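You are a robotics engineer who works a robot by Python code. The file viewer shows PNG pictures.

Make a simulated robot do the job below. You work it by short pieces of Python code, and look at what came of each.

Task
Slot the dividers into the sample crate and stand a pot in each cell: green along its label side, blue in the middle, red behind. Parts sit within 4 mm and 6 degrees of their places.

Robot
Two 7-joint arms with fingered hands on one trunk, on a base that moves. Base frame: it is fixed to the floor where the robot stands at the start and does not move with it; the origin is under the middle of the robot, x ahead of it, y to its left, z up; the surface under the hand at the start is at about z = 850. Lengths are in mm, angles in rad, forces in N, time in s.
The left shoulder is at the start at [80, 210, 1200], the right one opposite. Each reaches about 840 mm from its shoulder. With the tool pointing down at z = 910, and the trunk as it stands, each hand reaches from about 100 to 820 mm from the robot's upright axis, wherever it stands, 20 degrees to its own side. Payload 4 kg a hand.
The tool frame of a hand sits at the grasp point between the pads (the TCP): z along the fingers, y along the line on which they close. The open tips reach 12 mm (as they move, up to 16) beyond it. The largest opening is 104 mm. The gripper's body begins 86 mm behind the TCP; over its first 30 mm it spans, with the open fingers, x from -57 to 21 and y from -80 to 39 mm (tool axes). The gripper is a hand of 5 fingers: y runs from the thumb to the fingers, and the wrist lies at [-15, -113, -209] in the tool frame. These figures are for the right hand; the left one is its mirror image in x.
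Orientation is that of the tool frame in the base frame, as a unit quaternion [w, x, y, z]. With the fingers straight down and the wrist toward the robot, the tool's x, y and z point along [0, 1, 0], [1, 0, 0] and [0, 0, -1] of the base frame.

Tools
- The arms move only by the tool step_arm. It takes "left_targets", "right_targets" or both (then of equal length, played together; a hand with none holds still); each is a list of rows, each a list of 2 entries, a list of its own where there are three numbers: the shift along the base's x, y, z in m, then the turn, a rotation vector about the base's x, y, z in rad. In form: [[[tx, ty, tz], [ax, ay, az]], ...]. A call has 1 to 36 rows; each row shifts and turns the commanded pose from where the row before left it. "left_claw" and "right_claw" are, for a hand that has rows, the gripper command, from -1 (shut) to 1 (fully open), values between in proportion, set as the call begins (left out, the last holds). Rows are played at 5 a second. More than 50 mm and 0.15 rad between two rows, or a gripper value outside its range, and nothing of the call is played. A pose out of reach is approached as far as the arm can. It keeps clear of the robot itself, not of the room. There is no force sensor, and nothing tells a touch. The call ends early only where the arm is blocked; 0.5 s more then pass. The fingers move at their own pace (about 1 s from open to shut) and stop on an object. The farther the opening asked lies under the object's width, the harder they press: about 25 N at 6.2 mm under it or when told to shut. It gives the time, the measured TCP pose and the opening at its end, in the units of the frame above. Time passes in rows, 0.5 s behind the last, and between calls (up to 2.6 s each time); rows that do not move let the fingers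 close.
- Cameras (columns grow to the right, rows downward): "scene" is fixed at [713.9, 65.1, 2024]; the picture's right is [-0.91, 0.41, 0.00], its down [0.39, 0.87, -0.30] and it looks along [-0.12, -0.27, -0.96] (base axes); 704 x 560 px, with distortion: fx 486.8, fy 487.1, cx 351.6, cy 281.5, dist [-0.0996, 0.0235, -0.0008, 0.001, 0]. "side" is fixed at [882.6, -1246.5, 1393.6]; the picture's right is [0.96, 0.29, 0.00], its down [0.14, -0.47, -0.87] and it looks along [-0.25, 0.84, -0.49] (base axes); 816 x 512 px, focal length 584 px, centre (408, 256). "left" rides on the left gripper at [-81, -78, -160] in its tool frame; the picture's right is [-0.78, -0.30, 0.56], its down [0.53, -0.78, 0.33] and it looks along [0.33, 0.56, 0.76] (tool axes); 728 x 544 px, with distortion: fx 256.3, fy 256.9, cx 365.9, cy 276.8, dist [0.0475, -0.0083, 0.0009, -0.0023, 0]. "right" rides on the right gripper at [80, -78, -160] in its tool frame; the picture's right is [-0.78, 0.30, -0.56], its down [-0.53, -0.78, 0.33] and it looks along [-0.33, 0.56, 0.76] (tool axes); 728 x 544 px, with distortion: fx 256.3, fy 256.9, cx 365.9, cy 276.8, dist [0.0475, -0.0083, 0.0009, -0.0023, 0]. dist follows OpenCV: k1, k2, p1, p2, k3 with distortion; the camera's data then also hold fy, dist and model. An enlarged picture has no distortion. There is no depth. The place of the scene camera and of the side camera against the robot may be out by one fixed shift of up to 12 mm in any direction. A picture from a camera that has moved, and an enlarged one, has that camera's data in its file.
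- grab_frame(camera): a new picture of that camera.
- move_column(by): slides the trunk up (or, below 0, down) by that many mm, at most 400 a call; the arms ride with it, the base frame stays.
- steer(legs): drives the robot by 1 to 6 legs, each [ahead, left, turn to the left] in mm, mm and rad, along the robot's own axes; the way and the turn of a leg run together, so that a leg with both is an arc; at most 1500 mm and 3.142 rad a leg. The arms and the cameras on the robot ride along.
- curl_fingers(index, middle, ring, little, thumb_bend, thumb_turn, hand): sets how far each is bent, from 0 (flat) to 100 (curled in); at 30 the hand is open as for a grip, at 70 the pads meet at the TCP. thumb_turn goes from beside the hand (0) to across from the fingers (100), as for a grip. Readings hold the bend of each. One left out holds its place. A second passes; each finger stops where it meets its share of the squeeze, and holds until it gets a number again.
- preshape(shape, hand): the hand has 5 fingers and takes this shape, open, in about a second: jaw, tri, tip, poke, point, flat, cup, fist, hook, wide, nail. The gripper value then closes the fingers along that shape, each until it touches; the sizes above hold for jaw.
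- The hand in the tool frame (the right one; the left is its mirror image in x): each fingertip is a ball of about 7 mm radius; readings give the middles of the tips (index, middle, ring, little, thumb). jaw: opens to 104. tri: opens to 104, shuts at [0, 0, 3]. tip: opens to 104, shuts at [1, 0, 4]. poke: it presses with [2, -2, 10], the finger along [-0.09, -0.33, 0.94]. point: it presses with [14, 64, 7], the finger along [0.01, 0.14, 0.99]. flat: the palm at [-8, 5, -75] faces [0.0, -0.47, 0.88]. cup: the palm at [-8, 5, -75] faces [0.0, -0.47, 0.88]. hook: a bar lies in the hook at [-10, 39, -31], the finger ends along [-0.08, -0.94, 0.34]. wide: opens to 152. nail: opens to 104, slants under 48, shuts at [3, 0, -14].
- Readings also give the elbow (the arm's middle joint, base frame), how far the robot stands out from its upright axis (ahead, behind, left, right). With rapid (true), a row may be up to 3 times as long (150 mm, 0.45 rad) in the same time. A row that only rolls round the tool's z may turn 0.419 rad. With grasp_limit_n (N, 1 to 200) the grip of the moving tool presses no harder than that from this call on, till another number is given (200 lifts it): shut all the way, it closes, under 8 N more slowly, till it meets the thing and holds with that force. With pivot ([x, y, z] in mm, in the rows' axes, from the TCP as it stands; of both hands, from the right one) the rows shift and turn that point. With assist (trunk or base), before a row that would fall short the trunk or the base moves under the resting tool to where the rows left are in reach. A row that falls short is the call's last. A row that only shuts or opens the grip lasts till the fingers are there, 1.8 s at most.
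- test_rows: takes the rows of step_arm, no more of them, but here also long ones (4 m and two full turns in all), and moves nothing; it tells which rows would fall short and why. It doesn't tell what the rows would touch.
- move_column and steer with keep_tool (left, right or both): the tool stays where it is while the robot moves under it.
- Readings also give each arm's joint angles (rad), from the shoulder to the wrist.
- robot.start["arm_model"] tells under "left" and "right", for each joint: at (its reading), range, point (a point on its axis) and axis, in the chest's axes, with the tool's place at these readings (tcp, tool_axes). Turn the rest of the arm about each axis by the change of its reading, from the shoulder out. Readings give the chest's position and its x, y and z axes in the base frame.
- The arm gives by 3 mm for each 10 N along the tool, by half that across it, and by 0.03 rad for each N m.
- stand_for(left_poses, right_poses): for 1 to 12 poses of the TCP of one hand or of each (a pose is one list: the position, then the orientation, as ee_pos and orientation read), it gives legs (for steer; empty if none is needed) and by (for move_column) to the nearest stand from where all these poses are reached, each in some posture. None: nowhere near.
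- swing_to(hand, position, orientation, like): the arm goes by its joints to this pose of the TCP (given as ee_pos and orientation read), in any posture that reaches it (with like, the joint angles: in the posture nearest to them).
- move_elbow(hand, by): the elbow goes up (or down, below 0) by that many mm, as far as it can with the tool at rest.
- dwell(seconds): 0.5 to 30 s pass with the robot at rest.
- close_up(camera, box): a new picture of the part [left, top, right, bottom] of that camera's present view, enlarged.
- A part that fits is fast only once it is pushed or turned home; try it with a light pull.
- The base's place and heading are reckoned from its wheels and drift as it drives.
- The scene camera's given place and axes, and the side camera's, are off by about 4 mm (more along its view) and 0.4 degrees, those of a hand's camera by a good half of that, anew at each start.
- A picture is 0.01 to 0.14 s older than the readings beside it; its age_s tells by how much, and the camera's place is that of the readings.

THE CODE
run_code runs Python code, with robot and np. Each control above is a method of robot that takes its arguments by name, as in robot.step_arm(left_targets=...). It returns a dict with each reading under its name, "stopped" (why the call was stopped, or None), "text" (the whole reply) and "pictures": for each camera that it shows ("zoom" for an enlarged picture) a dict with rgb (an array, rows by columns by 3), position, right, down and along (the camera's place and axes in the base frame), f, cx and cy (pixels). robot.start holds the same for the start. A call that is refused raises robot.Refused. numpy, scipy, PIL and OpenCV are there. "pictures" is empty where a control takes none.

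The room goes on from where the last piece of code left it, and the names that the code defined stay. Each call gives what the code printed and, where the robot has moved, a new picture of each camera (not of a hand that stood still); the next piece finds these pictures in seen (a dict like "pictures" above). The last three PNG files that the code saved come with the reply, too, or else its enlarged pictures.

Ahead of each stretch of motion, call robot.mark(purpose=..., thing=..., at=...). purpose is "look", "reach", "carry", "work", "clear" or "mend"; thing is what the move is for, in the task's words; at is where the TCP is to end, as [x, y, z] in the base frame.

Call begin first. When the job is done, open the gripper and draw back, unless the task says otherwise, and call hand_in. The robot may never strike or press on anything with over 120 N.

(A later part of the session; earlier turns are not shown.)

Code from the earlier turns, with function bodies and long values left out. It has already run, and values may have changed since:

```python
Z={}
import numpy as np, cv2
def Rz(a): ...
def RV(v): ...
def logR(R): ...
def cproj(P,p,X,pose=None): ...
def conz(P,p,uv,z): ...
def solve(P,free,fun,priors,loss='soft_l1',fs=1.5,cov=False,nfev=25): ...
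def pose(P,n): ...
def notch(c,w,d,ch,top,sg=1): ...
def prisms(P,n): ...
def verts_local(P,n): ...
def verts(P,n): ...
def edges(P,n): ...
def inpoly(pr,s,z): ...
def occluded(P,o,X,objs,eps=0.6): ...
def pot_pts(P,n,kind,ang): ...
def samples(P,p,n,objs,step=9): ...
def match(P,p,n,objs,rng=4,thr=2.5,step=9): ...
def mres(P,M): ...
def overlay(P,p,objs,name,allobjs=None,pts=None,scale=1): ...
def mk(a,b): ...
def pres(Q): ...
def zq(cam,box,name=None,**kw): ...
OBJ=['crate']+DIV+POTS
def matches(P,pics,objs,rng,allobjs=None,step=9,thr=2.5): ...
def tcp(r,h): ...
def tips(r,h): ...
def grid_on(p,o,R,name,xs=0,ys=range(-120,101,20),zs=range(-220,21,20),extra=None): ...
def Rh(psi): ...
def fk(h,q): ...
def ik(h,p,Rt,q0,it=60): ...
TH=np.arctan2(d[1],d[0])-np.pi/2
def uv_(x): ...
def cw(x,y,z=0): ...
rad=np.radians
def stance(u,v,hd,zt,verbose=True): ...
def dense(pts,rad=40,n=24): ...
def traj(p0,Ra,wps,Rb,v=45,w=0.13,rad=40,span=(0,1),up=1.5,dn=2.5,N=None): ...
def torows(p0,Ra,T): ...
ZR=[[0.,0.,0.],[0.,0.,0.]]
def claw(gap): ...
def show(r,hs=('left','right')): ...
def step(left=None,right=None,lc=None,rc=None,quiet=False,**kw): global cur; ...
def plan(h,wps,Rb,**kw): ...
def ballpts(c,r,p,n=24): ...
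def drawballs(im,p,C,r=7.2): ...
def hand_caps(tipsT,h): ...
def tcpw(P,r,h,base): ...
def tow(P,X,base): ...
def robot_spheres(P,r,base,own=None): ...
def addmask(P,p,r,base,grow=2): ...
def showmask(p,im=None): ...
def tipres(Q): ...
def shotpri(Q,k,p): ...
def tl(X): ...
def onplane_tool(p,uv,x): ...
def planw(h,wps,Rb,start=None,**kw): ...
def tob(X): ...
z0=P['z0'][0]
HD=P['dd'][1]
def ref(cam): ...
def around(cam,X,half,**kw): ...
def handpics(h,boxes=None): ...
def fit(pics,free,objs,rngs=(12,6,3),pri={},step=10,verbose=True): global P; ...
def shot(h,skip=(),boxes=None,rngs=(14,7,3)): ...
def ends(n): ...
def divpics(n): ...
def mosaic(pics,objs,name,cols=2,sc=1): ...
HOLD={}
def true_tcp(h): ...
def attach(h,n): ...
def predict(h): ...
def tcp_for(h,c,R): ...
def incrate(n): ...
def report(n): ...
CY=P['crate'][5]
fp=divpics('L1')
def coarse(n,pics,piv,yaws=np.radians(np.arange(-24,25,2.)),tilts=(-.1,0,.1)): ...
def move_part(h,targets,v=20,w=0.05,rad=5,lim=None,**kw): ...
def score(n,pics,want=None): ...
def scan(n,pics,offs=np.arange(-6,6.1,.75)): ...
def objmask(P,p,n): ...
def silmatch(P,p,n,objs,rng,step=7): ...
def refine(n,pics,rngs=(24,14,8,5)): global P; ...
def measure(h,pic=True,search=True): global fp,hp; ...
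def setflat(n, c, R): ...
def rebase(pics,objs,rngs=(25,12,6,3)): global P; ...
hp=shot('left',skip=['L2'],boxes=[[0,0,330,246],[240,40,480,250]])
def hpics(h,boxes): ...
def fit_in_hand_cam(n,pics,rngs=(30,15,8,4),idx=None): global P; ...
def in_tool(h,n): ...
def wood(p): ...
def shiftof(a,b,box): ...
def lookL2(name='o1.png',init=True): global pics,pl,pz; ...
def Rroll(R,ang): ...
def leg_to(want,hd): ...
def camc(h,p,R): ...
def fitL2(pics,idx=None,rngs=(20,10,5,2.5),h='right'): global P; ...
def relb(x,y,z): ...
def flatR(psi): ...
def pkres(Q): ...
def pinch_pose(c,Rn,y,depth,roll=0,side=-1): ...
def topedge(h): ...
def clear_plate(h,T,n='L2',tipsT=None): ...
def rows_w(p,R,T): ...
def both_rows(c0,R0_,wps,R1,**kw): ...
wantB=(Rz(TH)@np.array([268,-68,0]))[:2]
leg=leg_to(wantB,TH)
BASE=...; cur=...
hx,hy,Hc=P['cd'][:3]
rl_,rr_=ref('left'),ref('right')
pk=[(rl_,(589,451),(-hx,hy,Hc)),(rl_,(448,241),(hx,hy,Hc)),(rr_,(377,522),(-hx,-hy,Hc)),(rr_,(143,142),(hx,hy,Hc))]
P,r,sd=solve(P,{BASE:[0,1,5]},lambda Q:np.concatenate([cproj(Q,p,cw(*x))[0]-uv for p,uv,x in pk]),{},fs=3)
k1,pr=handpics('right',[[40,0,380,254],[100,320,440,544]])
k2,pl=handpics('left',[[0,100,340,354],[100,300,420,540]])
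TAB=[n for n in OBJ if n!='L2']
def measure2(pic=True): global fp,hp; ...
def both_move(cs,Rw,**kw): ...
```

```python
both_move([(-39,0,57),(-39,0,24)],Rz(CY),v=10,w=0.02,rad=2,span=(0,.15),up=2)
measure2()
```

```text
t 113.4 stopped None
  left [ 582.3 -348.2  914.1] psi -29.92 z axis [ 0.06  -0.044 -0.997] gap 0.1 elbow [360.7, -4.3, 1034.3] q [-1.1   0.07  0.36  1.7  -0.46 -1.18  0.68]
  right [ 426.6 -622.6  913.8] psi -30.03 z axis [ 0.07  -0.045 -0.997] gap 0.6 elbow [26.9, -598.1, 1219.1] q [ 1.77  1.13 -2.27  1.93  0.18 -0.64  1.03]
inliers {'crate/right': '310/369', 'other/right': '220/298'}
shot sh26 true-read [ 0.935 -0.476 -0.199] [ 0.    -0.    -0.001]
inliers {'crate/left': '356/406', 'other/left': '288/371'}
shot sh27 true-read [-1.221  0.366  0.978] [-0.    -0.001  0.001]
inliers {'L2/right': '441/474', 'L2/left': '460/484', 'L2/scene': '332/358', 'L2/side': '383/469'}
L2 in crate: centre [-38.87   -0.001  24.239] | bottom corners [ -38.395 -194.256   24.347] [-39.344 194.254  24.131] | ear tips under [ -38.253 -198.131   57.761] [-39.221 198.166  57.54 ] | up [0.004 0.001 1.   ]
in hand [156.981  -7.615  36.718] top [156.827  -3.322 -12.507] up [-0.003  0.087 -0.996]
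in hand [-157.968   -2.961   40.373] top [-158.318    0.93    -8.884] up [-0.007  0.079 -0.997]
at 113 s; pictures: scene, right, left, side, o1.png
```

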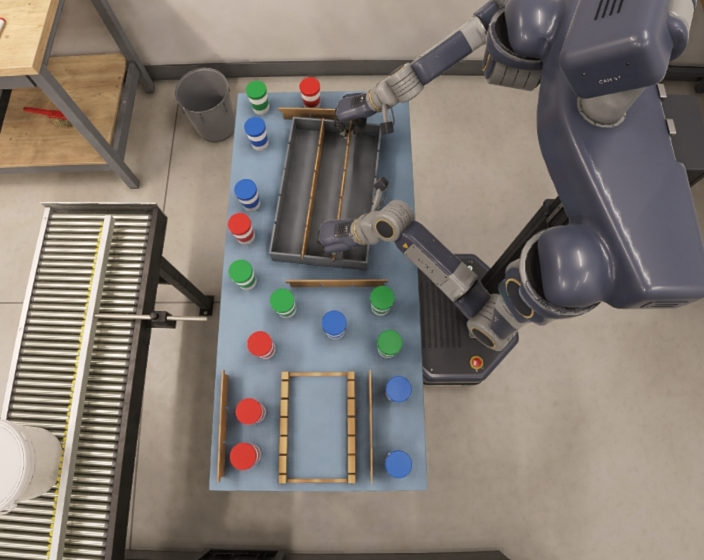

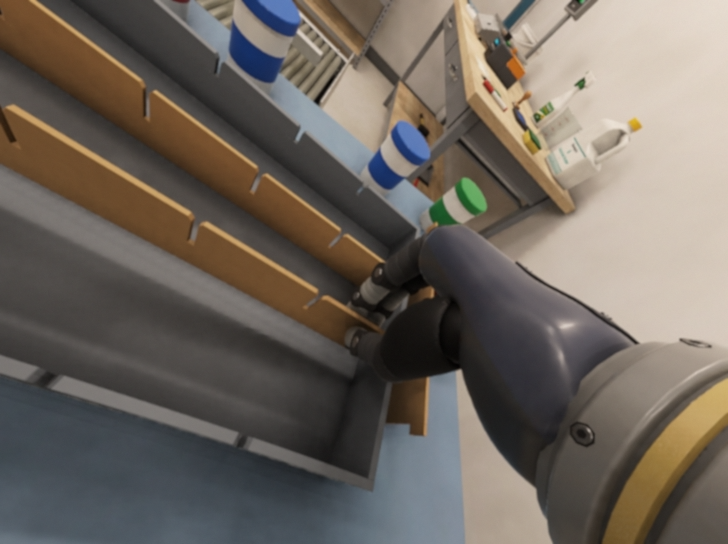

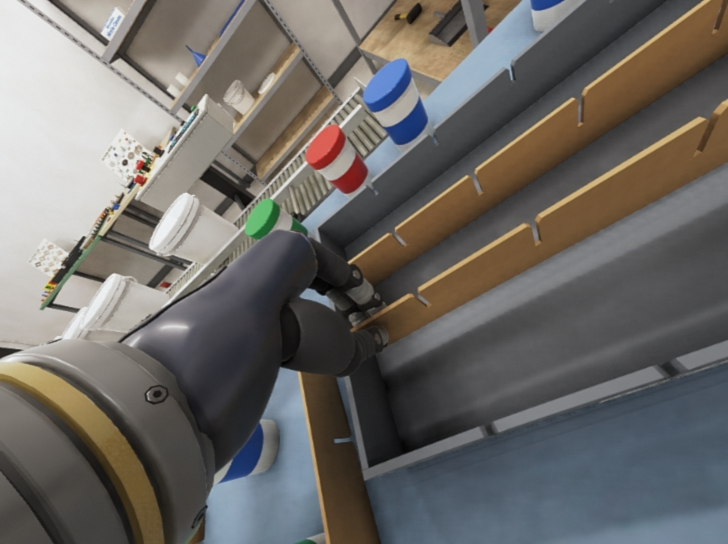

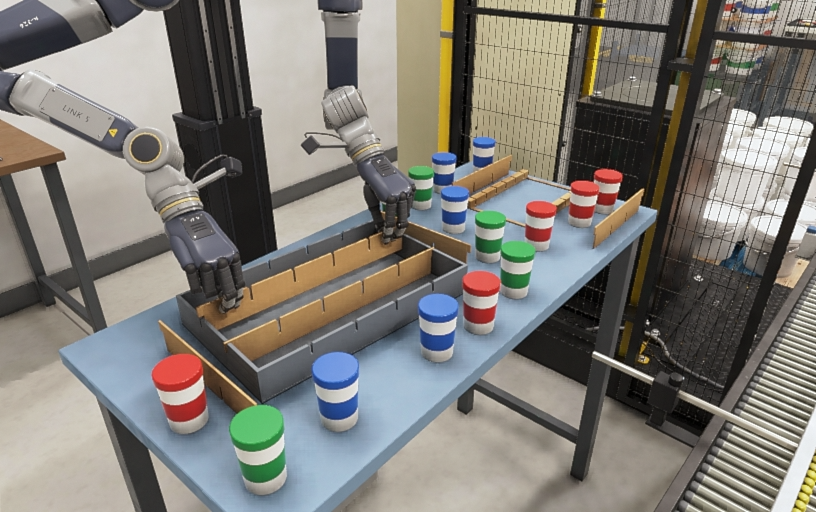

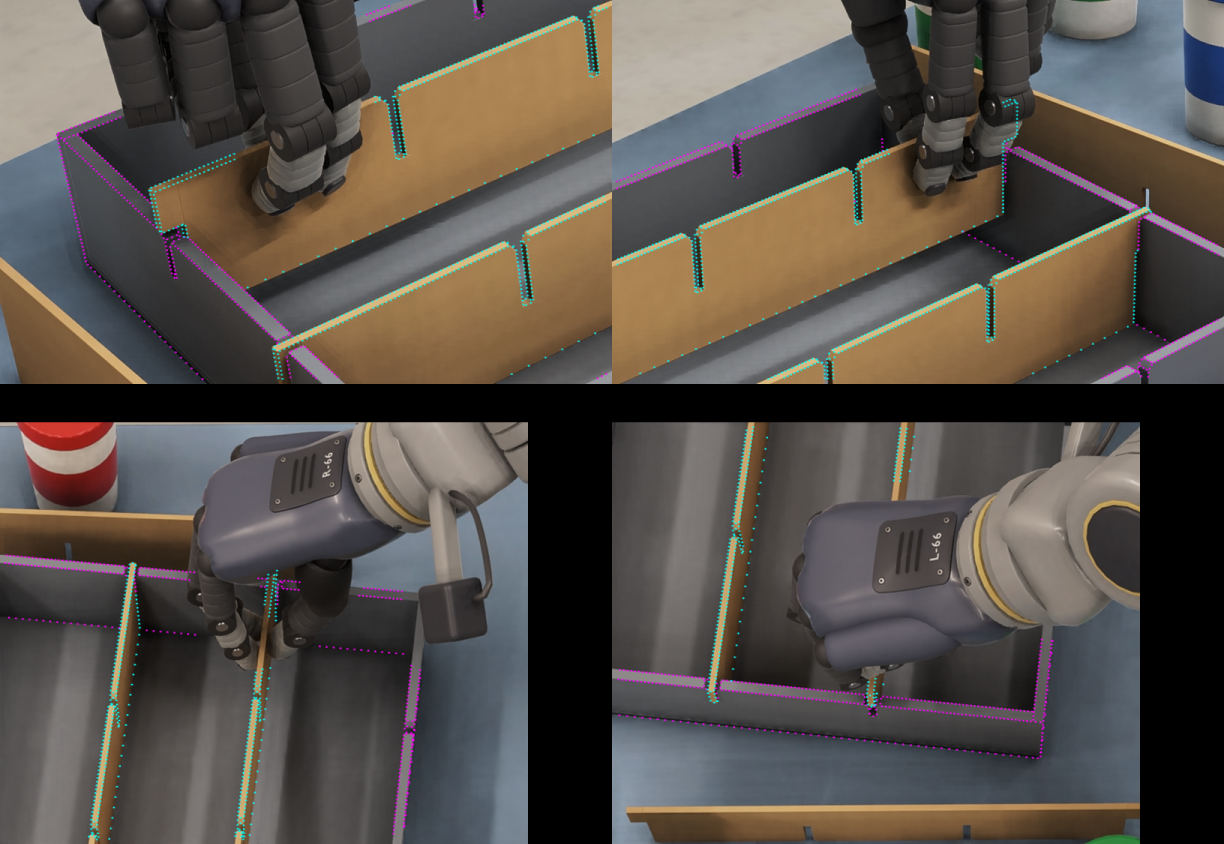

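```python
robot.mark(purpose='work',thing='long divider',at=tob(cw(-39,-157,42)))
both_move([(-39,0,4.2)],Rz(CY),v=7,w=0.02)
measure2(); report('L1')
```

```text
t 114.8 stopped None
  left [ 583.8 -347.5  894.9] psi -30.35 z axis [ 0.07  -0.043 -0.997] gap 0.1 elbow [360.1, 7.5, 1035.9] q [-1.1   0.05  0.36  1.64 -0.47 -1.11  0.71]
  right [ 426.2 -621.5  894.6] psi -30.03 z axis [ 0.07  -0.045 -0.997] gap 0.6 elbow [29.6, -593.9, 1211.3] q [ 1.77  1.09 -2.31  1.87  0.11 -0.61  1.06]
inliers {'crate/right': '289/368', 'other/right': '165/236'}
shot sh28 true-read [0.685 0.125 0.242] [ 0.002 -0.    -0.001]
inliers {'crate/left': '331/390', 'other/left': '256/309'}
shot sh29 true-read [0.822 1.079 1.062] [ 0.001 -0.002  0.001]
inliers {'L2/right': '434/472', 'L2/left': '476/490', 'L2/scene': '295/348', 'L2/side': '388/456'}
L2 in crate: centre [-39.202   0.407   5.006] | bottom corners [ -39.292 -193.849    5.024] [-39.113 194.663   4.987] | ear tips under [ -39.207 -197.739   38.437] [-39.025 198.559  38.398] | up [0.003 0.    1.   ]
in hand [156.199  -6.49   37.501] top [156.089  -2.302 -11.734] up [-0.002  0.085 -0.996]
in hand [-160.898   -4.656   39.059] top [-160.868   -0.407  -10.171] up [ 0.001  0.086 -0.996]
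L1 in crate: centre [38.671 -0.448  5.04 ] | bottom corners [  38.487 -194.704    5.03 ] [ 38.855 193.807   5.05 ] | ear tips under [  38.819 -198.599   38.441] [ 39.195 197.699  38.46 ] | up [ 0.01 -0.    1.  ]
at 115 s; pictures: scene, right, left, side, o1.png
```

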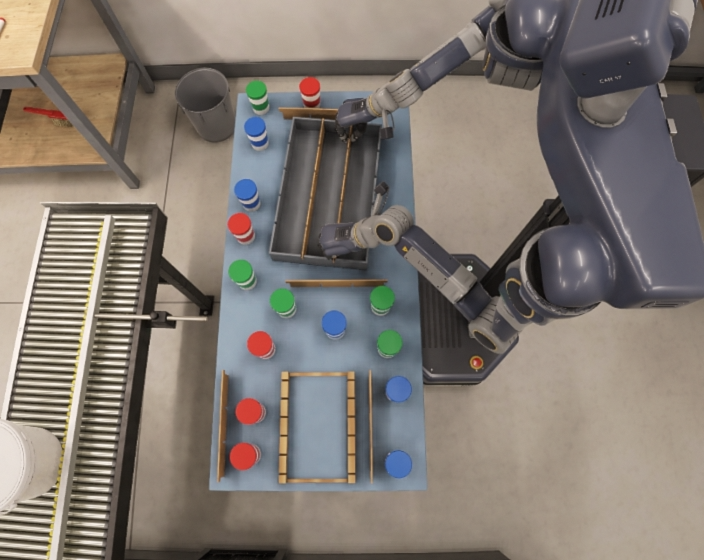

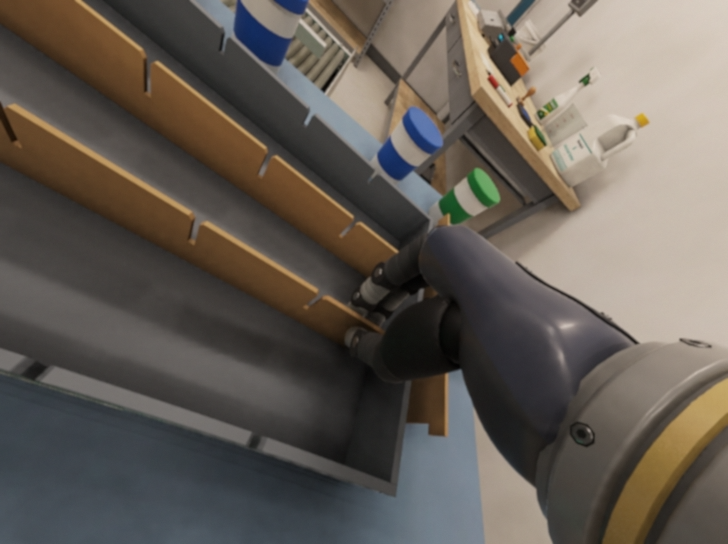

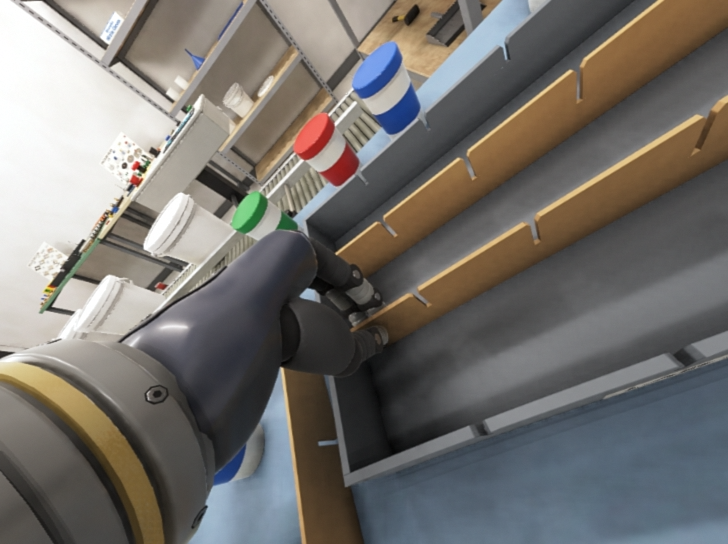

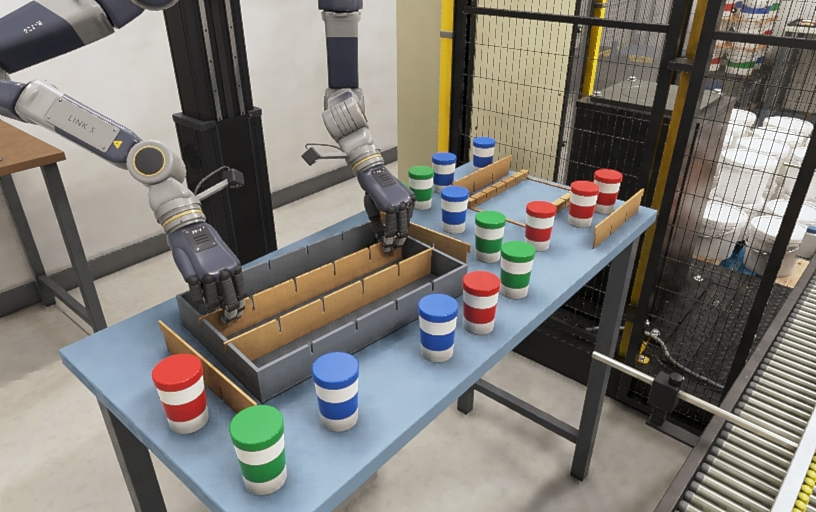

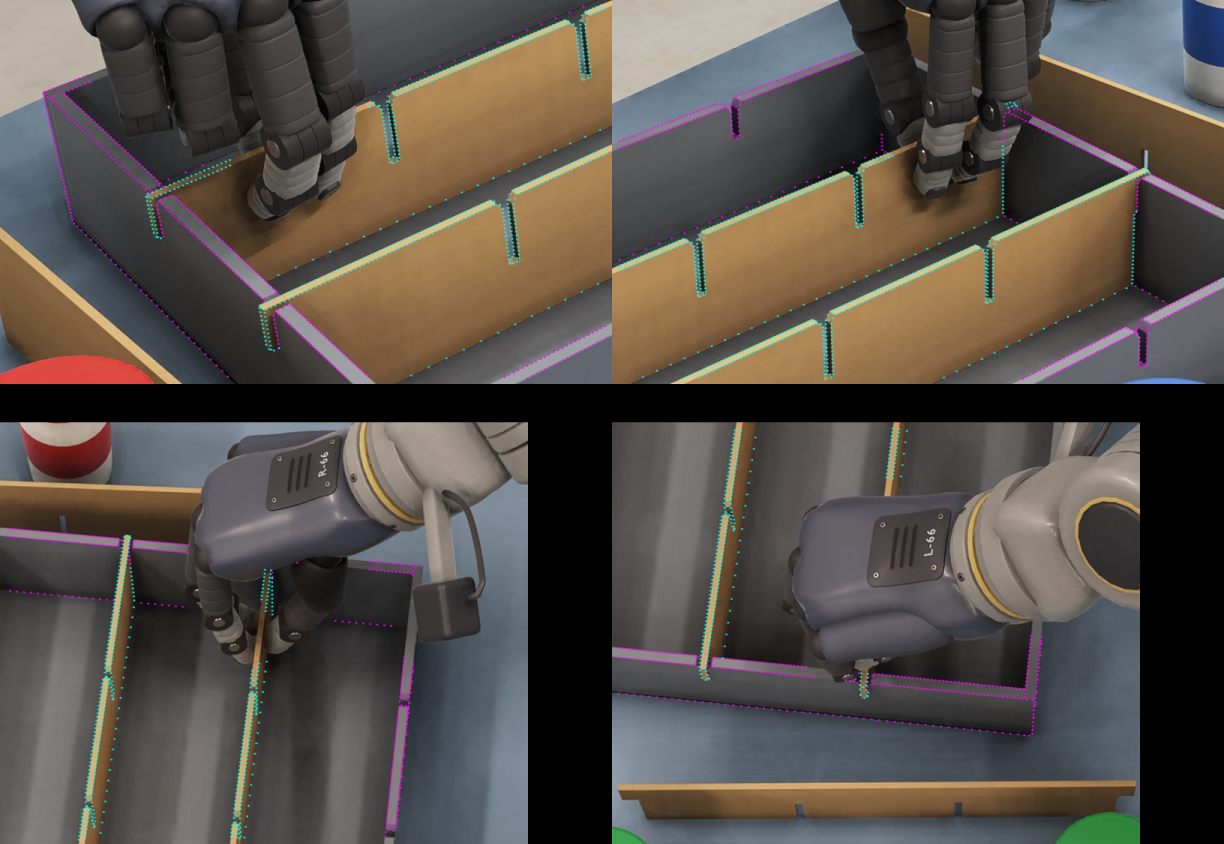

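```python
lib5=r'''
def tri_caps(gap,h,cam=True):
    m=np.array([1 if h=='right' else -1,1,1.]); S=[]; f=(gap-14)/90; y=gap/2
    def cap(a,b,ra,rb):
        a=np.array(a,float);b=np.array(b,float); n=max(2,int(np.linalg.norm(b-a)/(0.6*min(ra,rb)))+1)
        for t in np.linspace(0,1,n): S.append(np.r_[(a+(b-a)*t)*m,ra+(rb-ra)*t])
    def L(a,b): return np.array(a)+(np.array(b)-np.array(a))*f
    fl=np.array([-15,-62,-148.]); K=np.array([[12,24,-84],[-10,27,-87],[-31,23,-84],[-49,13,-80.]])
    for k in K: cap(fl+(k-fl)*[.4,0,0],k,22,12)
    for k,pip,dip,tip in((K[0],L((12,30,-35),(10,47,-42)),L((10,22,-11),(9,54,-15)),(8.7,y+7.3,3.7)),(K[1],L((-12,45,-33),(-11,63,-43)),L((-10,31,-8),(-10,64,-14)),(-9.2,y+7.3,3.7))):
        cap(k,pip,10,10.5);cap(pip,dip,10,9.5);cap(dip,tip,9,8)
    for k,pip,dip,tip in((K[2],(-30,19,-37),(-27,-6,-33),(-25,-7,-56)),(K[3],(-44,14,-41),(-39,-6,-39),(-36.5,-8,-62))):
        cap(k,pip,9.5,10);cap(pip,dip,9.5,9);cap(dip,tip,8.5,7.5)
    mc=L((4,-37,-48),(3,-47,-50)); ip=L((1,-26.6,-17.7),(0,-58,-18))
    cap((8,-33,-100),L((6,-35,-72),(6,-42,-72)),16,17);cap(L((6,-35,-72),(6,-42,-72)),mc,17,12);cap(mc,ip,11,10.5);cap(ip,(0,-y-8,2.8),9.5,8.7)
    cap(fl,(-15,-113,-209),38,50)
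    if cam: cap((85,-86,-171),(85,-86,-171.1),26,26); cap((85,-86,-171),(10,-95,-185),10,10)
    return np.array(S)
def boxd(x,c,half):
    q=np.abs(x-c)-half; return np.linalg.norm(np.maximum(q,0),axis=1)+np.minimum(q.max(1),0)
def obj_dist(P,n,X):
    c,R=pose(P,n); x=(X-c)@R
    if n=='crate':
        hx,hy,H,w=P['cd'][:4]
        return np.min([boxd(x,[s*(hx-w/2),0,H/2],[w/2,hy,H/2]) for s in(-1,1)]+[boxd(x,[0,s*(hy-w/2),H/2],[hx,w/2,H/2]) for s in(-1,1)]+[boxd(x,[0,0,2.2],[hx,hy,2.2])],axis=0)
    if n[0] in'LS':
        a=P['ld' if n[0]=='L' else 'sd'][0]; hd=P['dd'][1]; return boxd(x,[0,0,hd/2],[1.6,a,hd/2])
    Rr,hl,r0,r1,H=P['pd']; rr=np.hypot(x[:,0],x[:,1]); out=[]
    for rad_,za,zb in((Rr,H-hl,H),(r1,45,H-hl),(25.2,0,45)):
        q=np.c_[rr-rad_,np.abs(x[:,2]-(za+zb)/2)-(zb-za)/2]; out.append(np.linalg.norm(np.maximum(q,0),axis=1)+np.minimum(q.max(1),0))
    return np.min(out,axis=0)
def part_spheres(P,n):
    if n[0] in'LS':
        a,b=P['ld' if n[0]=='L' else 'sd']; hd=P['dd'][1]
        return np.array([[0,y,z,1.6] for y in np.linspace(-b+1.6,b-1.6,60) for z in(1.6,hd/2,hd-1.6)]+[[0,s*(a-1.6),z,1.6] for s in(-1,1) for z in(hd-14.4,hd-1.6)])
    Rr,hl,r0,r1,H=P['pd']; t=np.linspace(0,2*np.pi,28,endpoint=False)
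    return np.array([[(r-1)*np.cos(x),(r-1)*np.sin(x),z,1] for r,z in((r0,1),(24.2,22),(25.4,48),(Rr,H-hl+1),(Rr,H-1)) for x in t]+[[0,0,1,1]])
'''
open('lib5.py','w').write(lib5); exec(lib5)
rk=conz(P,Z['sc_rack'],[(245,128),(456,127),(457,454),(234,455)],z0+25); print('rack',[uv_(x).round() for x in rk])
RK=np.array([uv_(x) for x in rk]); RKc=np.r_[(RK.min(0)+RK.max(0))/2,z0+13]; RKh=np.r_[(RK.max(0)-RK.min(0))/2+2,14]
GAP={'left':3,'right':3}
def subdiv(p0,R0_,T,k=3):
    out=[]
    for p,R in T:
        rv=logR(R@R0_.T); out+=[(p0+(p-p0)*t,RV(rv*t)@R0_) for t in np.arange(1,k+1)/k]; p0,R0_=p,R
    return out
def clearance(h,T,gaps,ignore=(),held=None,held_ignore=(),other=None):
    """least distances of the hand (and what it holds) along the poses T"""
    res={}
    def upd(k,d):
        d=float(d)
        if d<res.get(k,1e9): res[k]=d
    oh='left' if h=='right' else 'right'; po,Ro=other if other is not None else tcpw(P,cur,oh,BASE)
    so=tri_caps(cur[oh+'_finger_gap'],oh); So=np.c_[so[:,:3]@Ro.T+po,so[:,3]]
    if other is None:
        w=po+Ro@np.array([-15 if oh=='right' else 15,-113,-209]); So=np.vstack([So,np.c_[np.linspace(w,tow(P,cur[oh+'_elbow'],BASE),10),np.full(10,55)]])
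    s=np.vstack([tri_caps(g,h) for g in gaps])
    for p,R in T:
        X=s[:,:3]@R.T+p; sets=[('hand',X,s[:,3],ignore)]
        if held:
            n,t,Rr=held; ps=part_spheres(P,n); sets.append(('part',(ps[:,:3]@Rr.T+t)@R.T+p,ps[:,3],tuple(held_ignore)))
        for tag,X,r,ign in sets:
            low=X[:,2]-r<z0+125
            if low.any():
                for n in OBJ:
                    if n in ign or (held and n==held[0]): continue
                    if n!='crate' and np.linalg.norm(P[n][:2]-p[:2])>(400 if n[0] in'LS' else 230): continue
                    upd(tag+'-'+n,(obj_dist(P,n,X[low])-r[low]).min())
                if 'table' not in ign: upd(tag+'-table',(X[:,2]-r).min()-z0)
                upd(tag+'-rack',(boxd(X[low]@Rz(-TH).T,RKc,RKh)-r[low]).min())
            if np.linalg.norm(p-po)<650: upd(tag+'-otherarm',(np.linalg.norm(X[:,None]-So[None,:,:3],axis=2)-r[:,None]-So[None,:,3]).min())
    return dict(sorted(((k,round(v,1)) for k,v in res.items()),key=lambda x:x[1]))
def top3(d,k=4): return dict(list(d.items())[:k])
for h,n,flip in(('right','S0',0),('right','S1',0),('left','S2',0),('left','S3',0)):
    c,Rn=pose(P,n)
    for off in(-12,0,12):
        g=c+Rn@[1.2,off,HD-10]; Rg=Rh(P[n][5])
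        print(h,n,off,top3(clearance(h,[(g+[0,0,z],Rg) for z in range(0,100,10)],[16,3],ignore=[n],other=(np.array([0,0,2000.]),np.eye(3)))))
```

```text
rack [array([807., 218.]), array([634., 218.]), array([635., 466.]), array([806., 466.])]
right S0 -12 {'hand-crate': -10.4, 'hand-R0': -5.7, 'hand-L1': -1.2, 'hand-table': 27.7}
right S0 0 {'hand-crate': -9.7, 'hand-L1': 0.8, 'hand-R0': 5.2, 'hand-table': 27.7}
right S0 12 {'hand-L1': -11.1, 'hand-crate': -9.0, 'hand-R0': 9.2, 'hand-table': 27.7}
right S1 -12 {'hand-L2': 11.8, 'hand-crate': 13.9, 'hand-table': 27.7, 'hand-B2': 29.7}
right S1 0 {'hand-L2': 12.4, 'hand-crate': 12.6, 'hand-B2': 27.2, 'hand-table': 27.7}
right S1 12 {'hand-crate': 11.4, 'hand-L2': 18.3, 'hand-B2': 26.8, 'hand-table': 27.7}
left S2 -12 {'hand-rack': 8.1, 'hand-B3': 25.3, 'hand-table': 27.7, 'hand-B4': 38.5}
left S2 0 {'hand-rack': 8.1, 'hand-table': 27.7, 'hand-B4': 30.3, 'hand-B3': 36.2}
left S2 12 {'hand-rack': 8.1, 'hand-B4': 23.3, 'hand-table': 27.7, 'hand-B3': 47.2}
left S3 -12 {'hand-R3': -2.9, 'hand-table': 27.7, 'hand-R4': 32.9, 'hand-rack': 98.2}
left S3 0 {'hand-R3': 2.3, 'hand-R4': 26.6, 'hand-table': 27.7, 'hand-rack': 98.1}
left S3 12 {'hand-R3': 10.0, 'hand-R4': 22.2, 'hand-table': 27.7, 'hand-rack': 97.9}
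at 115 s; pictures: none, as the robot has not moved
```

```python
report('S0'); o,Rc=pose(P,'crate'); print('R0',Rc.T@(pose(P,'R0')[0]-o))
c,Rn=pose(P,'S0'); FAR=(np.array([0,0,2000.]),np.eye(3)); out=[]
for flip in(0,1):
  for off in(-20,-10,0,10,20,30):
    for depth in(2,4,7):
      for tilt in(-.16,-.08,0,.08,.16):
        Rg=Rh(P['S0'][5]+flip*np.pi); Rg=RV(Rg[:,0]*tilt)@Rg
        g=c+Rn@[0,off,HD-depth-3]-Rg@[0,-1,3]
        d=clearance('right',[(g+[0,0,z],Rg) for z in(0,15,30,45)],[11],ignore=['S0'],other=FAR)
        out.append((min(d.values()),flip,off,depth,tilt,top3(d,3),Rg[:,2].round(2)))
for fl in(0,1):
  for depth in(2,4,7):
    for x in sorted([x for x in out if x[1]==fl and x[3]==depth],key=lambda x:-x[0])[:4]: print(x)
```

```text
S0 in crate: centre [  42.856 -236.354    0.   ] | bottom corners [ 158.91  -229.284    0.   ] [ -73.198 -243.425    0.   ] | ear tips under [ 162.724 -229.051   33.412] [ -77.012 -243.657   33.412] | up [0. 0. 1.]
R0 [  84.929 -283.503    0.   ]
(0.8, 0, 30, 2, -0.16, {'hand-crate': 0.8, 'hand-L1': 8.8, 'hand-R0': 11.3}, array([ 0.07,  0.14, -0.99]))
(0.3, 0, 20, 2, -0.16, {'hand-crate': 0.3, 'hand-L1': 0.6, 'hand-R0': 5.8}, array([ 0.07,  0.14, -0.99]))
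(-0.7, 0, 0, 2, -0.16, {'hand-crate': -0.7, 'hand-R0': 0.8, 'hand-L1': 3.2}, array([ 0.07,  0.14, -0.99]))
(-1.3, 0, 30, 2, -0.08, {'hand-crate': -1.3, 'hand-L1': 7.9, 'hand-R0': 13.9}, array([ 0.04,  0.07, -1.  ]))
(-0.1, 0, 30, 4, -0.16, {'hand-crate': -0.1, 'hand-L1': 8.2, 'hand-R0': 11.3}, array([ 0.07,  0.14, -0.99]))
(-0.7, 0, 20, 4, -0.16, {'hand-crate': -0.7, 'hand-L1': -0.4, 'hand-R0': 5.8}, array([ 0.07,  0.14, -0.99]))
(-1.8, 0, 0, 4, -0.16, {'hand-crate': -1.8, 'hand-R0': 0.8, 'hand-L1': 2.4}, array([ 0.07,  0.14, -0.99]))
(-1.9, 0, 30, 4, -0.08, {'hand-crate': -1.9, 'hand-L1': 7.6, 'hand-R0': 13.9}, array([ 0.04,  0.07, -1.  ]))
(-0.9, 0, 30, 7, -0.16, {'hand-crate': -0.9, 'hand-L1': 7.9, 'hand-R0': 11.3}, array([ 0.07,  0.14, -0.99]))
(-1.5, 0, 20, 7, -0.16, {'hand-crate': -1.5, 'hand-L1': -1.1, 'hand-R0': 5.7}, array([ 0.07,  0.14, -0.99]))
(-2.7, 0, 0, 7, -0.16, {'hand-crate': -2.7, 'hand-R0': 0.4, 'hand-L1': 1.9}, array([ 0.07,  0.14, -0.99]))
(-3.5, 0, 30, 7, -0.08, {'hand-crate': -3.5, 'hand-L1': 7.0, 'hand-R0': 13.9}, array([ 0.04,  0.07, -1.  ]))
(11.8, 1, 30, 2, 0.16, {'hand-crate': 11.8, 'hand-R0': 19.9, 'hand-L1': 21.6}, array([ 0.07,  0.14, -0.99]))
(10.3, 1, 20, 2, 0.16, {'hand-R0': 10.3, 'hand-crate': 11.3, 'hand-L1': 14.3}, array([ 0.07,  0.14, -0.99]))
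(9.2, 1, 30, 2, 0.08, {'hand-crate': 9.2, 'hand-L1': 20.1, 'hand-R0': 20.6}, array([ 0.04,  0.07, -1.  ]))
(8.7, 1, 20, 2, 0.08, {'hand-crate': 8.7, 'hand-R0': 11.1, 'hand-L1': 12.4}, array([ 0.04,  0.07, -1.  ]))
(10.5, 1, 30, 4, 0.16, {'hand-crate': 10.5, 'hand-R0': 19.9, 'hand-L1': 20.7}, array([ 0.07,  0.14, -0.99]))
(10.0, 1, 20, 4, 0.16, {'hand-crate': 10.0, 'hand-R0': 10.3, 'hand-L1': 13.3}, array([ 0.07,  0.14, -0.99]))
(8.0, 1, 30, 4, 0.08, {'hand-crate': 8.0, 'hand-L1': 19.3, 'hand-R0': 20.6}, array([ 0.04,  0.07, -1.  ]))
(7.5, 1, 20, 4, 0.08, {'hand-crate': 7.5, 'hand-R0': 11.1, 'hand-L1': 11.4}, array([ 0.04,  0.07, -1.  ]))
(8.9, 1, 30, 7, 0.16, {'hand-crate': 8.9, 'hand-L1': 19.7, 'hand-R0': 19.9}, array([ 0.07,  0.14, -0.99]))
(8.4, 1, 20, 7, 0.16, {'hand-crate': 8.4, 'hand-R0': 10.2, 'hand-L1': 11.8}, array([ 0.07,  0.14, -0.99]))
(6.4, 1, 30, 7, 0.08, {'hand-crate': 6.4, 'hand-L1': 18.4, 'hand-R0': 20.6}, array([ 0.04,  0.07, -1.  ]))
(5.9, 1, 20, 7, 0.08, {'hand-crate': 5.9, 'hand-L1': 10.1, 'hand-R0': 11.1}, array([ 0.04,  0.07, -1.  ]))
at 115 s; pictures: none, as the robot has not moved
```

```python
c,Rn=pose(P,'S0')
for off in(20,26):
  for tilt in(0,.04,.08):
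    for depth in(5,7):
        Rg=Rh(P['S0'][5]-np.pi); Rg=RV(Rg[:,0]*tilt)@Rg; g=c+Rn@[0,off,HD-depth-3]-Rg@[0,-1,3]
        print(off,tilt,depth,top3(clearance('right',[(g+[0,0,z],Rg) for z in(0,15,30,45)],[11],ignore=['S0'],other=FAR),3))
a,Ra=tcpw(P,cur,'right',BASE)
rows=planw('right',[a+[0,0,85],g+[0,0,85],g],Rg,span=(.25,.8),w=.14)
print(len(rows),robot.test_rows(right_targets=rows)['text'].split('\n')[0])
pt=cw(20,-117,45); Rt=Rh(CY-rad(90))
rows2=planw('right',[g+[0,0,75],pt+[0,0,70],pt],Rt,start=(g,Rg))
print(robot.test_rows(right_targets=rows+rows2)['text'].split('\n')[0])
```

```text
20 0 5 {'hand-crate': 4.4, 'hand-L1': 9.2, 'hand-R0': 12.1}
20 0 7 {'hand-crate': 3.5, 'hand-L1': 8.6, 'hand-R0': 12.1}
20 0.04 5 {'hand-crate': 5.7, 'hand-L1': 10.1, 'hand-R0': 11.6}
20 0.04 7 {'hand-crate': 4.7, 'hand-L1': 9.3, 'hand-R0': 11.6}
20 0.08 5 {'hand-crate': 6.9, 'hand-L1': 10.9, 'hand-R0': 11.1}
20 0.08 7 {'hand-crate': 5.9, 'hand-L1': 10.1, 'hand-R0': 11.1}
26 0 5 {'hand-crate': 4.8, 'hand-L1': 14.3, 'hand-R0': 17.7}
26 0 7 {'hand-crate': 3.8, 'hand-L1': 13.7, 'hand-R0': 17.7}
26 0.04 5 {'hand-crate': 6.0, 'hand-L1': 14.9, 'hand-R0': 17.2}
26 0.04 7 {'hand-crate': 5.0, 'hand-L1': 14.3, 'hand-R0': 17.2}
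26 0.08 5 {'hand-crate': 7.2, 'hand-L1': 15.6, 'hand-R0': 16.8}
26 0.08 7 {'hand-crate': 6.2, 'hand-L1': 14.9, 'hand-R0': 16.8}
16 every row is in reach
every row is in reach
at 115 s; pictures: scene, side
```

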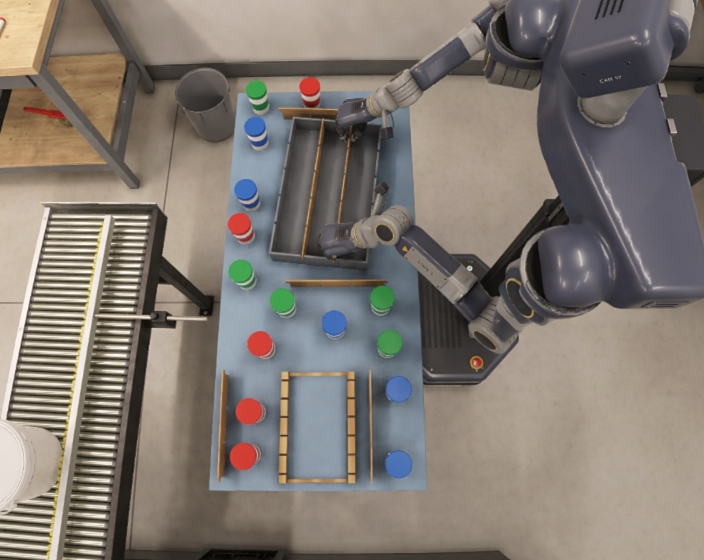

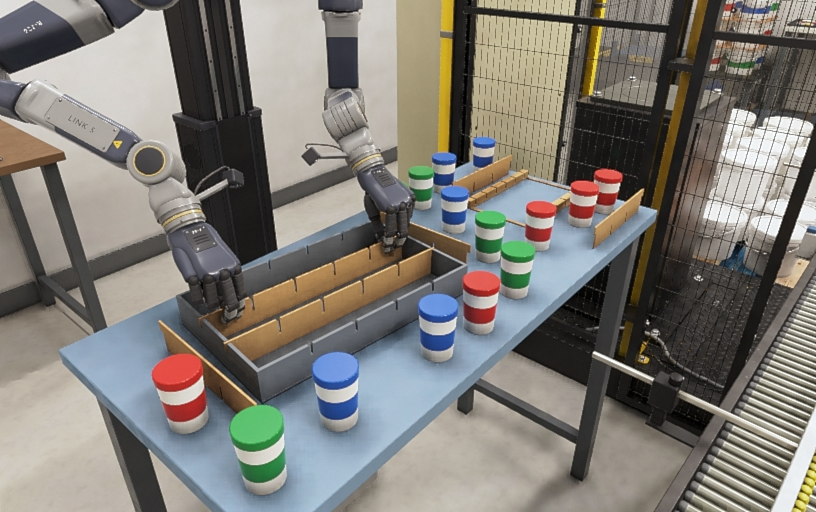

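```python
out=[]
for off in(10,12,14,16,18):
  for tilt in(0,.04):
    for depth in(6,):
        Rg=Rh(P['S0'][5]-np.pi); Rg=RV(Rg[:,0]*tilt)@Rg; g=c+Rn@[0,off,HD-depth-3]-Rg@[0,-1,3]
        d1=clearance('right',[(g+[0,0,z],Rg) for z in(0,15,30,45)],[11],ignore=['S0'],other=FAR)
        Rt=Rh(CY-rad(90)); Rt=RV(Rt[:,0]*-.08)@Rt
        d2=clearance('right',[(cw(-off,-117,5+HD-depth),Rt)],[3,14],ignore=['S0'],other=FAR)
        print(off,tilt,depth,top3(d1,3),top3(d2,2))
```

```text
10 0 6 {'hand-L1': 2.3, 'hand-R0': 3.0, 'hand-crate': 3.4} {'hand-L2': 8.4, 'hand-L1': 28.3}
10 0.04 6 {'hand-R0': 2.4, 'hand-L1': 3.5, 'hand-crate': 4.6} {'hand-L2': 8.4, 'hand-L1': 28.3}
12 0 6 {'hand-L1': 3.3, 'hand-crate': 3.5, 'hand-R0': 4.8} {'hand-L2': 6.4, 'hand-L1': 30.3}
12 0.04 6 {'hand-R0': 4.2, 'hand-L1': 4.4, 'hand-crate': 4.7} {'hand-L2': 6.4, 'hand-L1': 30.3}
14 0 6 {'hand-crate': 3.6, 'hand-L1': 4.5, 'hand-R0': 6.6} {'hand-L2': 4.5, 'hand-crate': 31.3}
14 0.04 6 {'hand-crate': 4.8, 'hand-L1': 5.5, 'hand-R0': 6.0} {'hand-L2': 4.5, 'hand-crate': 31.3}
16 0 6 {'hand-crate': 3.7, 'hand-L1': 5.8, 'hand-R0': 8.4} {'hand-L2': 2.5, 'hand-crate': 31.3}
16 0.04 6 {'hand-crate': 4.9, 'hand-L1': 6.8, 'hand-R0': 7.8} {'hand-L2': 2.5, 'hand-crate': 31.3}
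18 0 6 {'hand-crate': 3.8, 'hand-L1': 7.3, 'hand-R0': 10.3} {'hand-L2': 0.6, 'hand-crate': 31.3}
18 0.04 6 {'hand-crate': 5.1, 'hand-L1': 8.2, 'hand-R0': 9.7} {'hand-L2': 0.6, 'hand-crate': 31.3}
at 115 s; pictures: none, as the robot has not moved
```

```python
HOLD.clear()
def prep(h,wps,Rb,gaps,ignore=(),held=None,held_ignore=(),mind=2.5,other=None,start=None,**kw):
    a,Ra=start or true_tcp(h); T=traj(a,Ra,wps,Rb,**kw); rows=rows_w(a,Ra,T)
    d=clearance(h,subdiv(a,Ra,T),gaps,ignore,held,held_ignore,other)
    print(h,len(rows),'rows; clearance',top3(d))
    assert min(d.values())>=mind,'too close'
    return rows
def reach_ok(**k):
    tr=robot.test_rows(**{h+'_targets':r for h,r in k.items()})['text']; assert tr.startswith('every'),tr[:500]
def div_grip(h,n,off,depth,flip=0,tilt=0):
    c,Rn=pose(P,n); Rg=Rh(P[n][5]-flip*np.pi); Rg=RV(Rg[:,0]*tilt)@Rg
    return c+Rn@[0,off,HD-depth-3]-Rg@[0,-1,3],Rg
GR={'S0':('right',14,6,1,.02),'S2':('left',0,10,0,-.06),'S3':('left',13,8,0,0),'S1':('right',0,10,0,-.06)}
gR,RgR=div_grip('right','S0',*GR['S0'][1:]); gL,RgL=div_grip('left','S2',*GR['S2'][1:])
aR,RaR=true_tcp('right'); aL,RaL=true_tcp('left')
rowsR=prep('right',[aR+[0,0,80],gR+[0,0,82],gR+[0,0,42]],RgR,[12],span=(.2,.9),w=.14,rad=[(40,35),(35,25)],mind=1)
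rowsL=prep('left',[aL+[0,0,95],gL+[0,0,95],gL+[0,0,42]],RgL,[16],span=(.15,.9),rad=[(45,45),(45,35)],mind=1)
reach_ok(left=rowsL,right=rowsR)
robot.mark(purpose='clear',thing='long divider',at=tob(aR))
step(left=[ZR],right=[ZR],lc=claw(16),rc=claw(12))
robot.mark(purpose='reach',thing='short divider',at=tob(gR))
step(left=rowsL,right=rowsR)
def hover_check(h,n,boxes=None):
    global hp
    hp=shot(h,boxes=boxes); a,Ra=true_tcp(h); c,Rn=pose(P,n); print(n,'top middle in tool',Ra.T@(c+Rn@[0,0,HD]-a),'long',Ra.T@Rn[:,1])
hover_check('right','S0'); m=[hp[0],hp[3]]; hover_check('left','S2'); mosaic(m+[hp[0],hp[3]],OBJ,'o1.png',sc=.7)
```

```text
right 15 rows; clearance {'hand-L2': 0.1, 'hand-R0': 15.7, 'hand-crate': 20.0, 'hand-S0': 26.4}
Traceback (most recent call last):
  File "code77", line 17, in <module>
    rowsR=prep('right',[aR+[0,0,80],gR+[0,0,82],gR+[0,0,42]],RgR,[12],span=(.2,.9),w=.14,rad=[(40,35),(35,25)],mind=1)
  File "code77", line 7, in prep
    assert min(d.values())>=mind,'too close'
           ^^^^^^^^^^^^^^^^^^^^^
AssertionError: too close
at 115 s; pictures: none, as the robot has not moved
```

```python
rowsR=prep('right',[aR+[0,0,80],gR+[0,0,82],gR+[0,0,42]],RgR,[18],span=(.2,.9),w=.14,rad=[(40,35),(35,25)],mind=2)
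rowsL=prep('left',[aL+[0,0,95],gL+[0,0,95],gL+[0,0,42]],RgL,[18],span=(.15,.9),rad=[(45,45),(45,35)],mind=2)
reach_ok(left=rowsL,right=rowsR)
robot.mark(purpose='clear',thing='long divider',at=tob(aR))
step(left=[ZR],right=[ZR],lc=claw(18),rc=claw(18))
robot.mark(purpose='reach',thing='short divider',at=tob(gR))
step(left=rowsL,right=rowsR)
def hover_check(h,n,boxes=None):
    global hp
    hp=shot(h,boxes=boxes); a,Ra=true_tcp(h); c,Rn=pose(P,n); print(n,'top middle in tool',Ra.T@(c+Rn@[0,0,HD]-a),'long',Ra.T@Rn[:,1])
hover_check('right','S0'); m=[hp[0],hp[3]]; hover_check('left','S2'); mosaic(m+[hp[0],hp[3]],OBJ,'o1.png',sc=.7)
```

```text
right 15 rows; clearance {'hand-L2': 3.1, 'hand-R0': 14.9, 'hand-crate': 20.0, 'hand-L1': 26.6}
left 15 rows; clearance {'hand-L2': 4.5, 'hand-crate': 15.3, 'hand-S2': 23.0, 'hand-L1': 32.2}
t 116.3 stopped None
  left [ 583.7 -347.5  894.7] psi -30.34 z axis [ 0.07  -0.045 -0.997] gap 16.4 elbow [360.1, 7.5, 1035.9] q [-1.1   0.05  0.36  1.64 -0.47 -1.11  0.71]
  right [ 426.1 -621.5  894.1] psi -30.08 z axis [ 0.068 -0.046 -0.997] gap 19.1 elbow [29.6, -593.9, 1211.3] q [ 1.77  1.08 -2.31  1.87  0.11 -0.61  1.06]
t 120.3 stopped None
  left [680.7  77.6 931. ] psi -23.66 z axis [ 0.054 -0.032 -0.998] gap 16.4 elbow [272.5, 161.0, 1099.6] q [-0.71 -0.63  1.23  1.88  0.91 -0.99 -0.49]
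  right [ 440.7 -726.   934.5] psi -116.24 z axis [ 0.     0.018 -1.   ] gap 19.1 elbow [177.2, -608.7, 1140.4] q [ 1.17  0.86 -1.54  1.5   0.26 -1.77  1.88]
inliers {'other/right': '487/528', 'crate/right': '218/277'}
shot sh30 true-read [ 0.046  1.261 -1.885] [ 0.     0.001 -0.001]
S0 top middle in tool [15.372 -0.375 31.512] long [-1.    -0.005  0.009]
inliers {'other/left': '547/678'}
shot sh31 true-read [ 0.251  0.773 -0.351] [-0.003 -0.     0.   ]
S2 top middle in tool [ 1.61  -3.513 29.495] long [ 1.    -0.001 -0.01 ]
at 120 s; pictures: scene, right, left, side, o1.png
```

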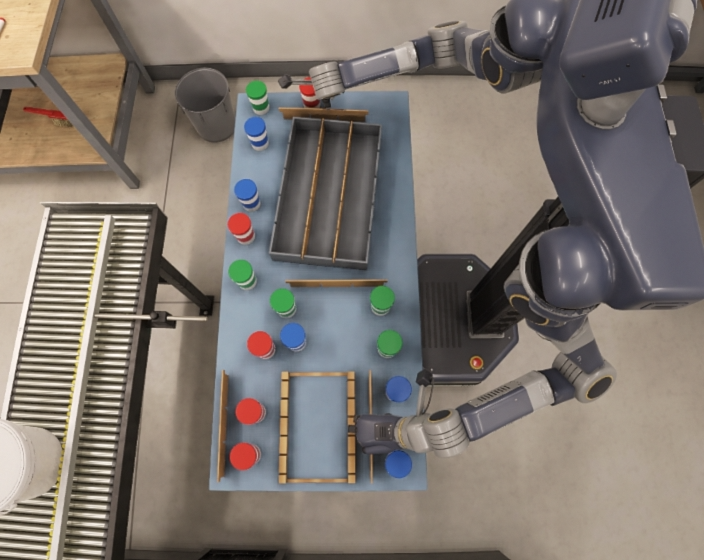

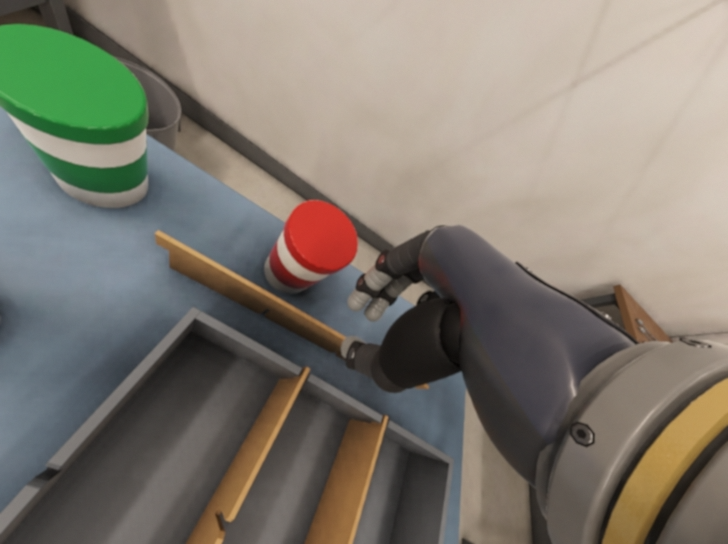

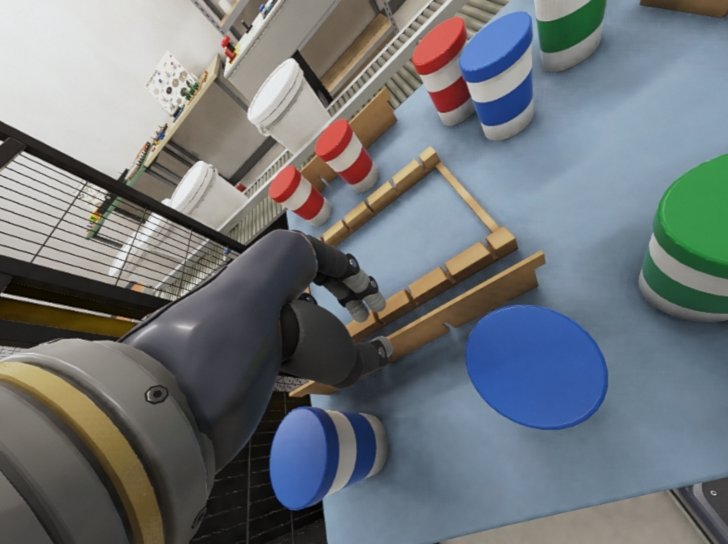

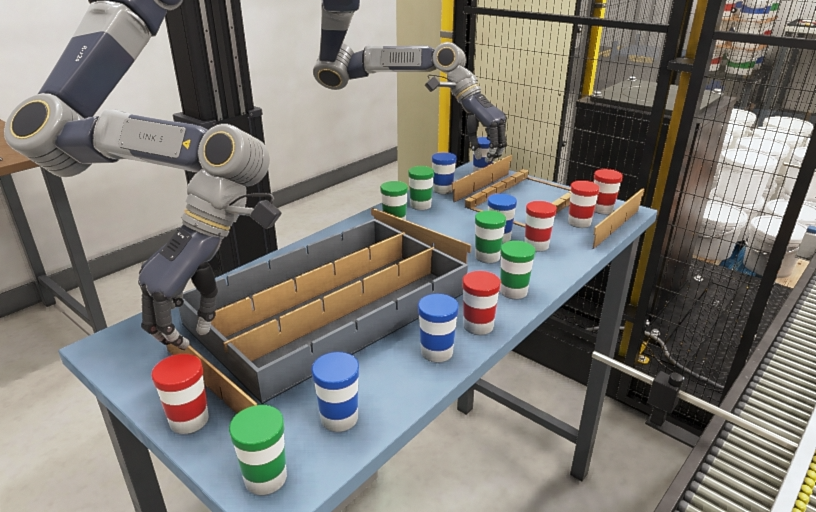

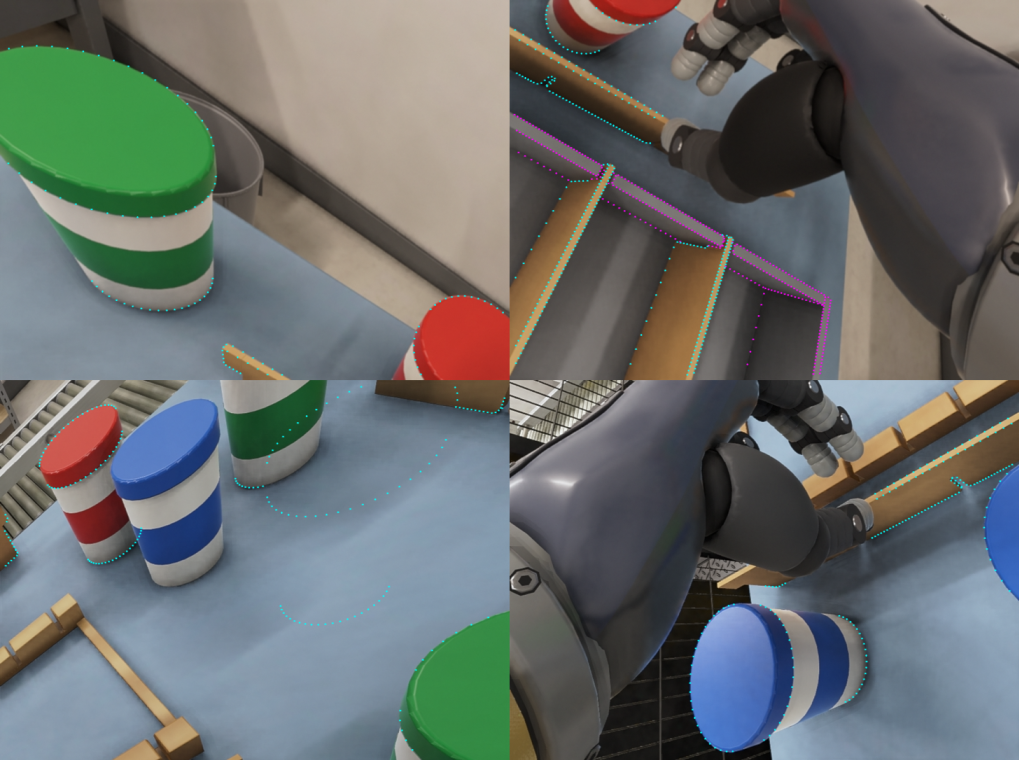

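```python
P['B2']=np.r_[conz(P,ref('scene'),(292,335),z0+83)[0,:2],0,0,0,0]
def tiles(names,cams=('scene','side')):
    pics=[]
    for cam in cams:
        rf=ref(cam); U={n:cproj(P,rf,pose(P,n)[0]+[0,0,45])[0] for n in names}; left=list(names); half=75 if cam=='scene' else 110; hh=half*rf['rgb'].shape[0]/rf['rgb'].shape[1]
        mx,my=(22,22) if cam=='scene' else (32,42)
        while left:
            best=None
            for n in left:
                for sx in(-1,0,1):
                    for sy in(-1,0,1):
                        c=U[n]+[sx*(half-mx),sy*(hh-my)]; ins=[m for m in left if abs(U[m][0]-c[0])<=half-mx+.1 and abs(U[m][1]-c[1])<=hh-my+.1]
                        if best is None or len(ins)>len(best[1]): best=(c,ins)
            us=np.array([U[m] for m in best[1]]); c=(us.min(0)+us.max(0))/2; Hh,W=rf['rgb'].shape[:2]; c=np.clip(c,[half,hh],[W-half,Hh-hh])
            pics.append(addmask(P,zq(cam,[c[0]-half,c[1]-hh,c[0]+half,c[1]+hh]),cur,BASE)); left=[m for m in left if m not in best[1]]
    return pics
def survey(names=None,rngs=(10,5,3),name=None):
    """refit standing parts from the two fixed cameras; tells who has moved"""
    global P,sp
    names=names or OBJ; sp=tiles(names); old={n:P[n].copy() for n in names}; txt=[]
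    for n in names:
        for rng in rngs:
            M=matches(P,sp,[n],rng,step=12)
            if not M or sum(len(m['q']) for m in M)<12: break
            P,r,sd=solve(P,{n:[0,1] if n[0] in'GBR' else [0,1,5]},lambda Q:mres(Q,M),{n:(old[n],[8,8,1,1,1,.05])},fs=max(.5,rng/6),nfev=3)
        if not M: txt.append(n+':hidden'); continue
        e=np.abs(mres(P,M)); q=(e<1).sum()/max(1,sum(m['tot'] for m in M))
        txt.append('%s:%.1fmm q%.2f/%d'%(n,np.linalg.norm(P[n][:2]-old[n][:2]),q,len(e)))
    print('; '.join(txt))
    if name: mosaic(sp,OBJ,name,cols=3,sc=.6)
survey(['B2'],rngs=(16,8,4,3)); print(P['B2'],uv_(P['B2']))
survey(name='o1.png')
```

```text
B2:1.5mm q0.92/118
[ 766.538 -185.578    0.       0.       0.       0.   ] [775.904 141.392]
crate:0.1mm q0.94/1636; L1:0.2mm q0.97/692; S0:0.1mm q0.97/305; S1:0.1mm q0.99/424; S2:0.1mm q0.97/268; S3:0.2mm q1.00/313; G0:0.1mm q0.97/196; G1:0.2mm q0.98/247; G2:0.2mm q0.94/385; G3:0.1mm q0.95/146; G4:0.2mm q0.88/178; B0:0.1mm q0.96/275; B1:0.1mm q0.94/258; B2:0.1mm q0.93/271; B3:0.1mm q0.83/175; B4:0.1mm q0.91/56; R0:0.2mm q0.96/135; R1:0.1mm q0.94/272; R2:0.1mm q0.91/243; R3:0.2mm q0.81/175; R4:0.2mm q0.79/150; L2:0.0mm q0.89/500
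at 120 s; pictures: o1.png
```

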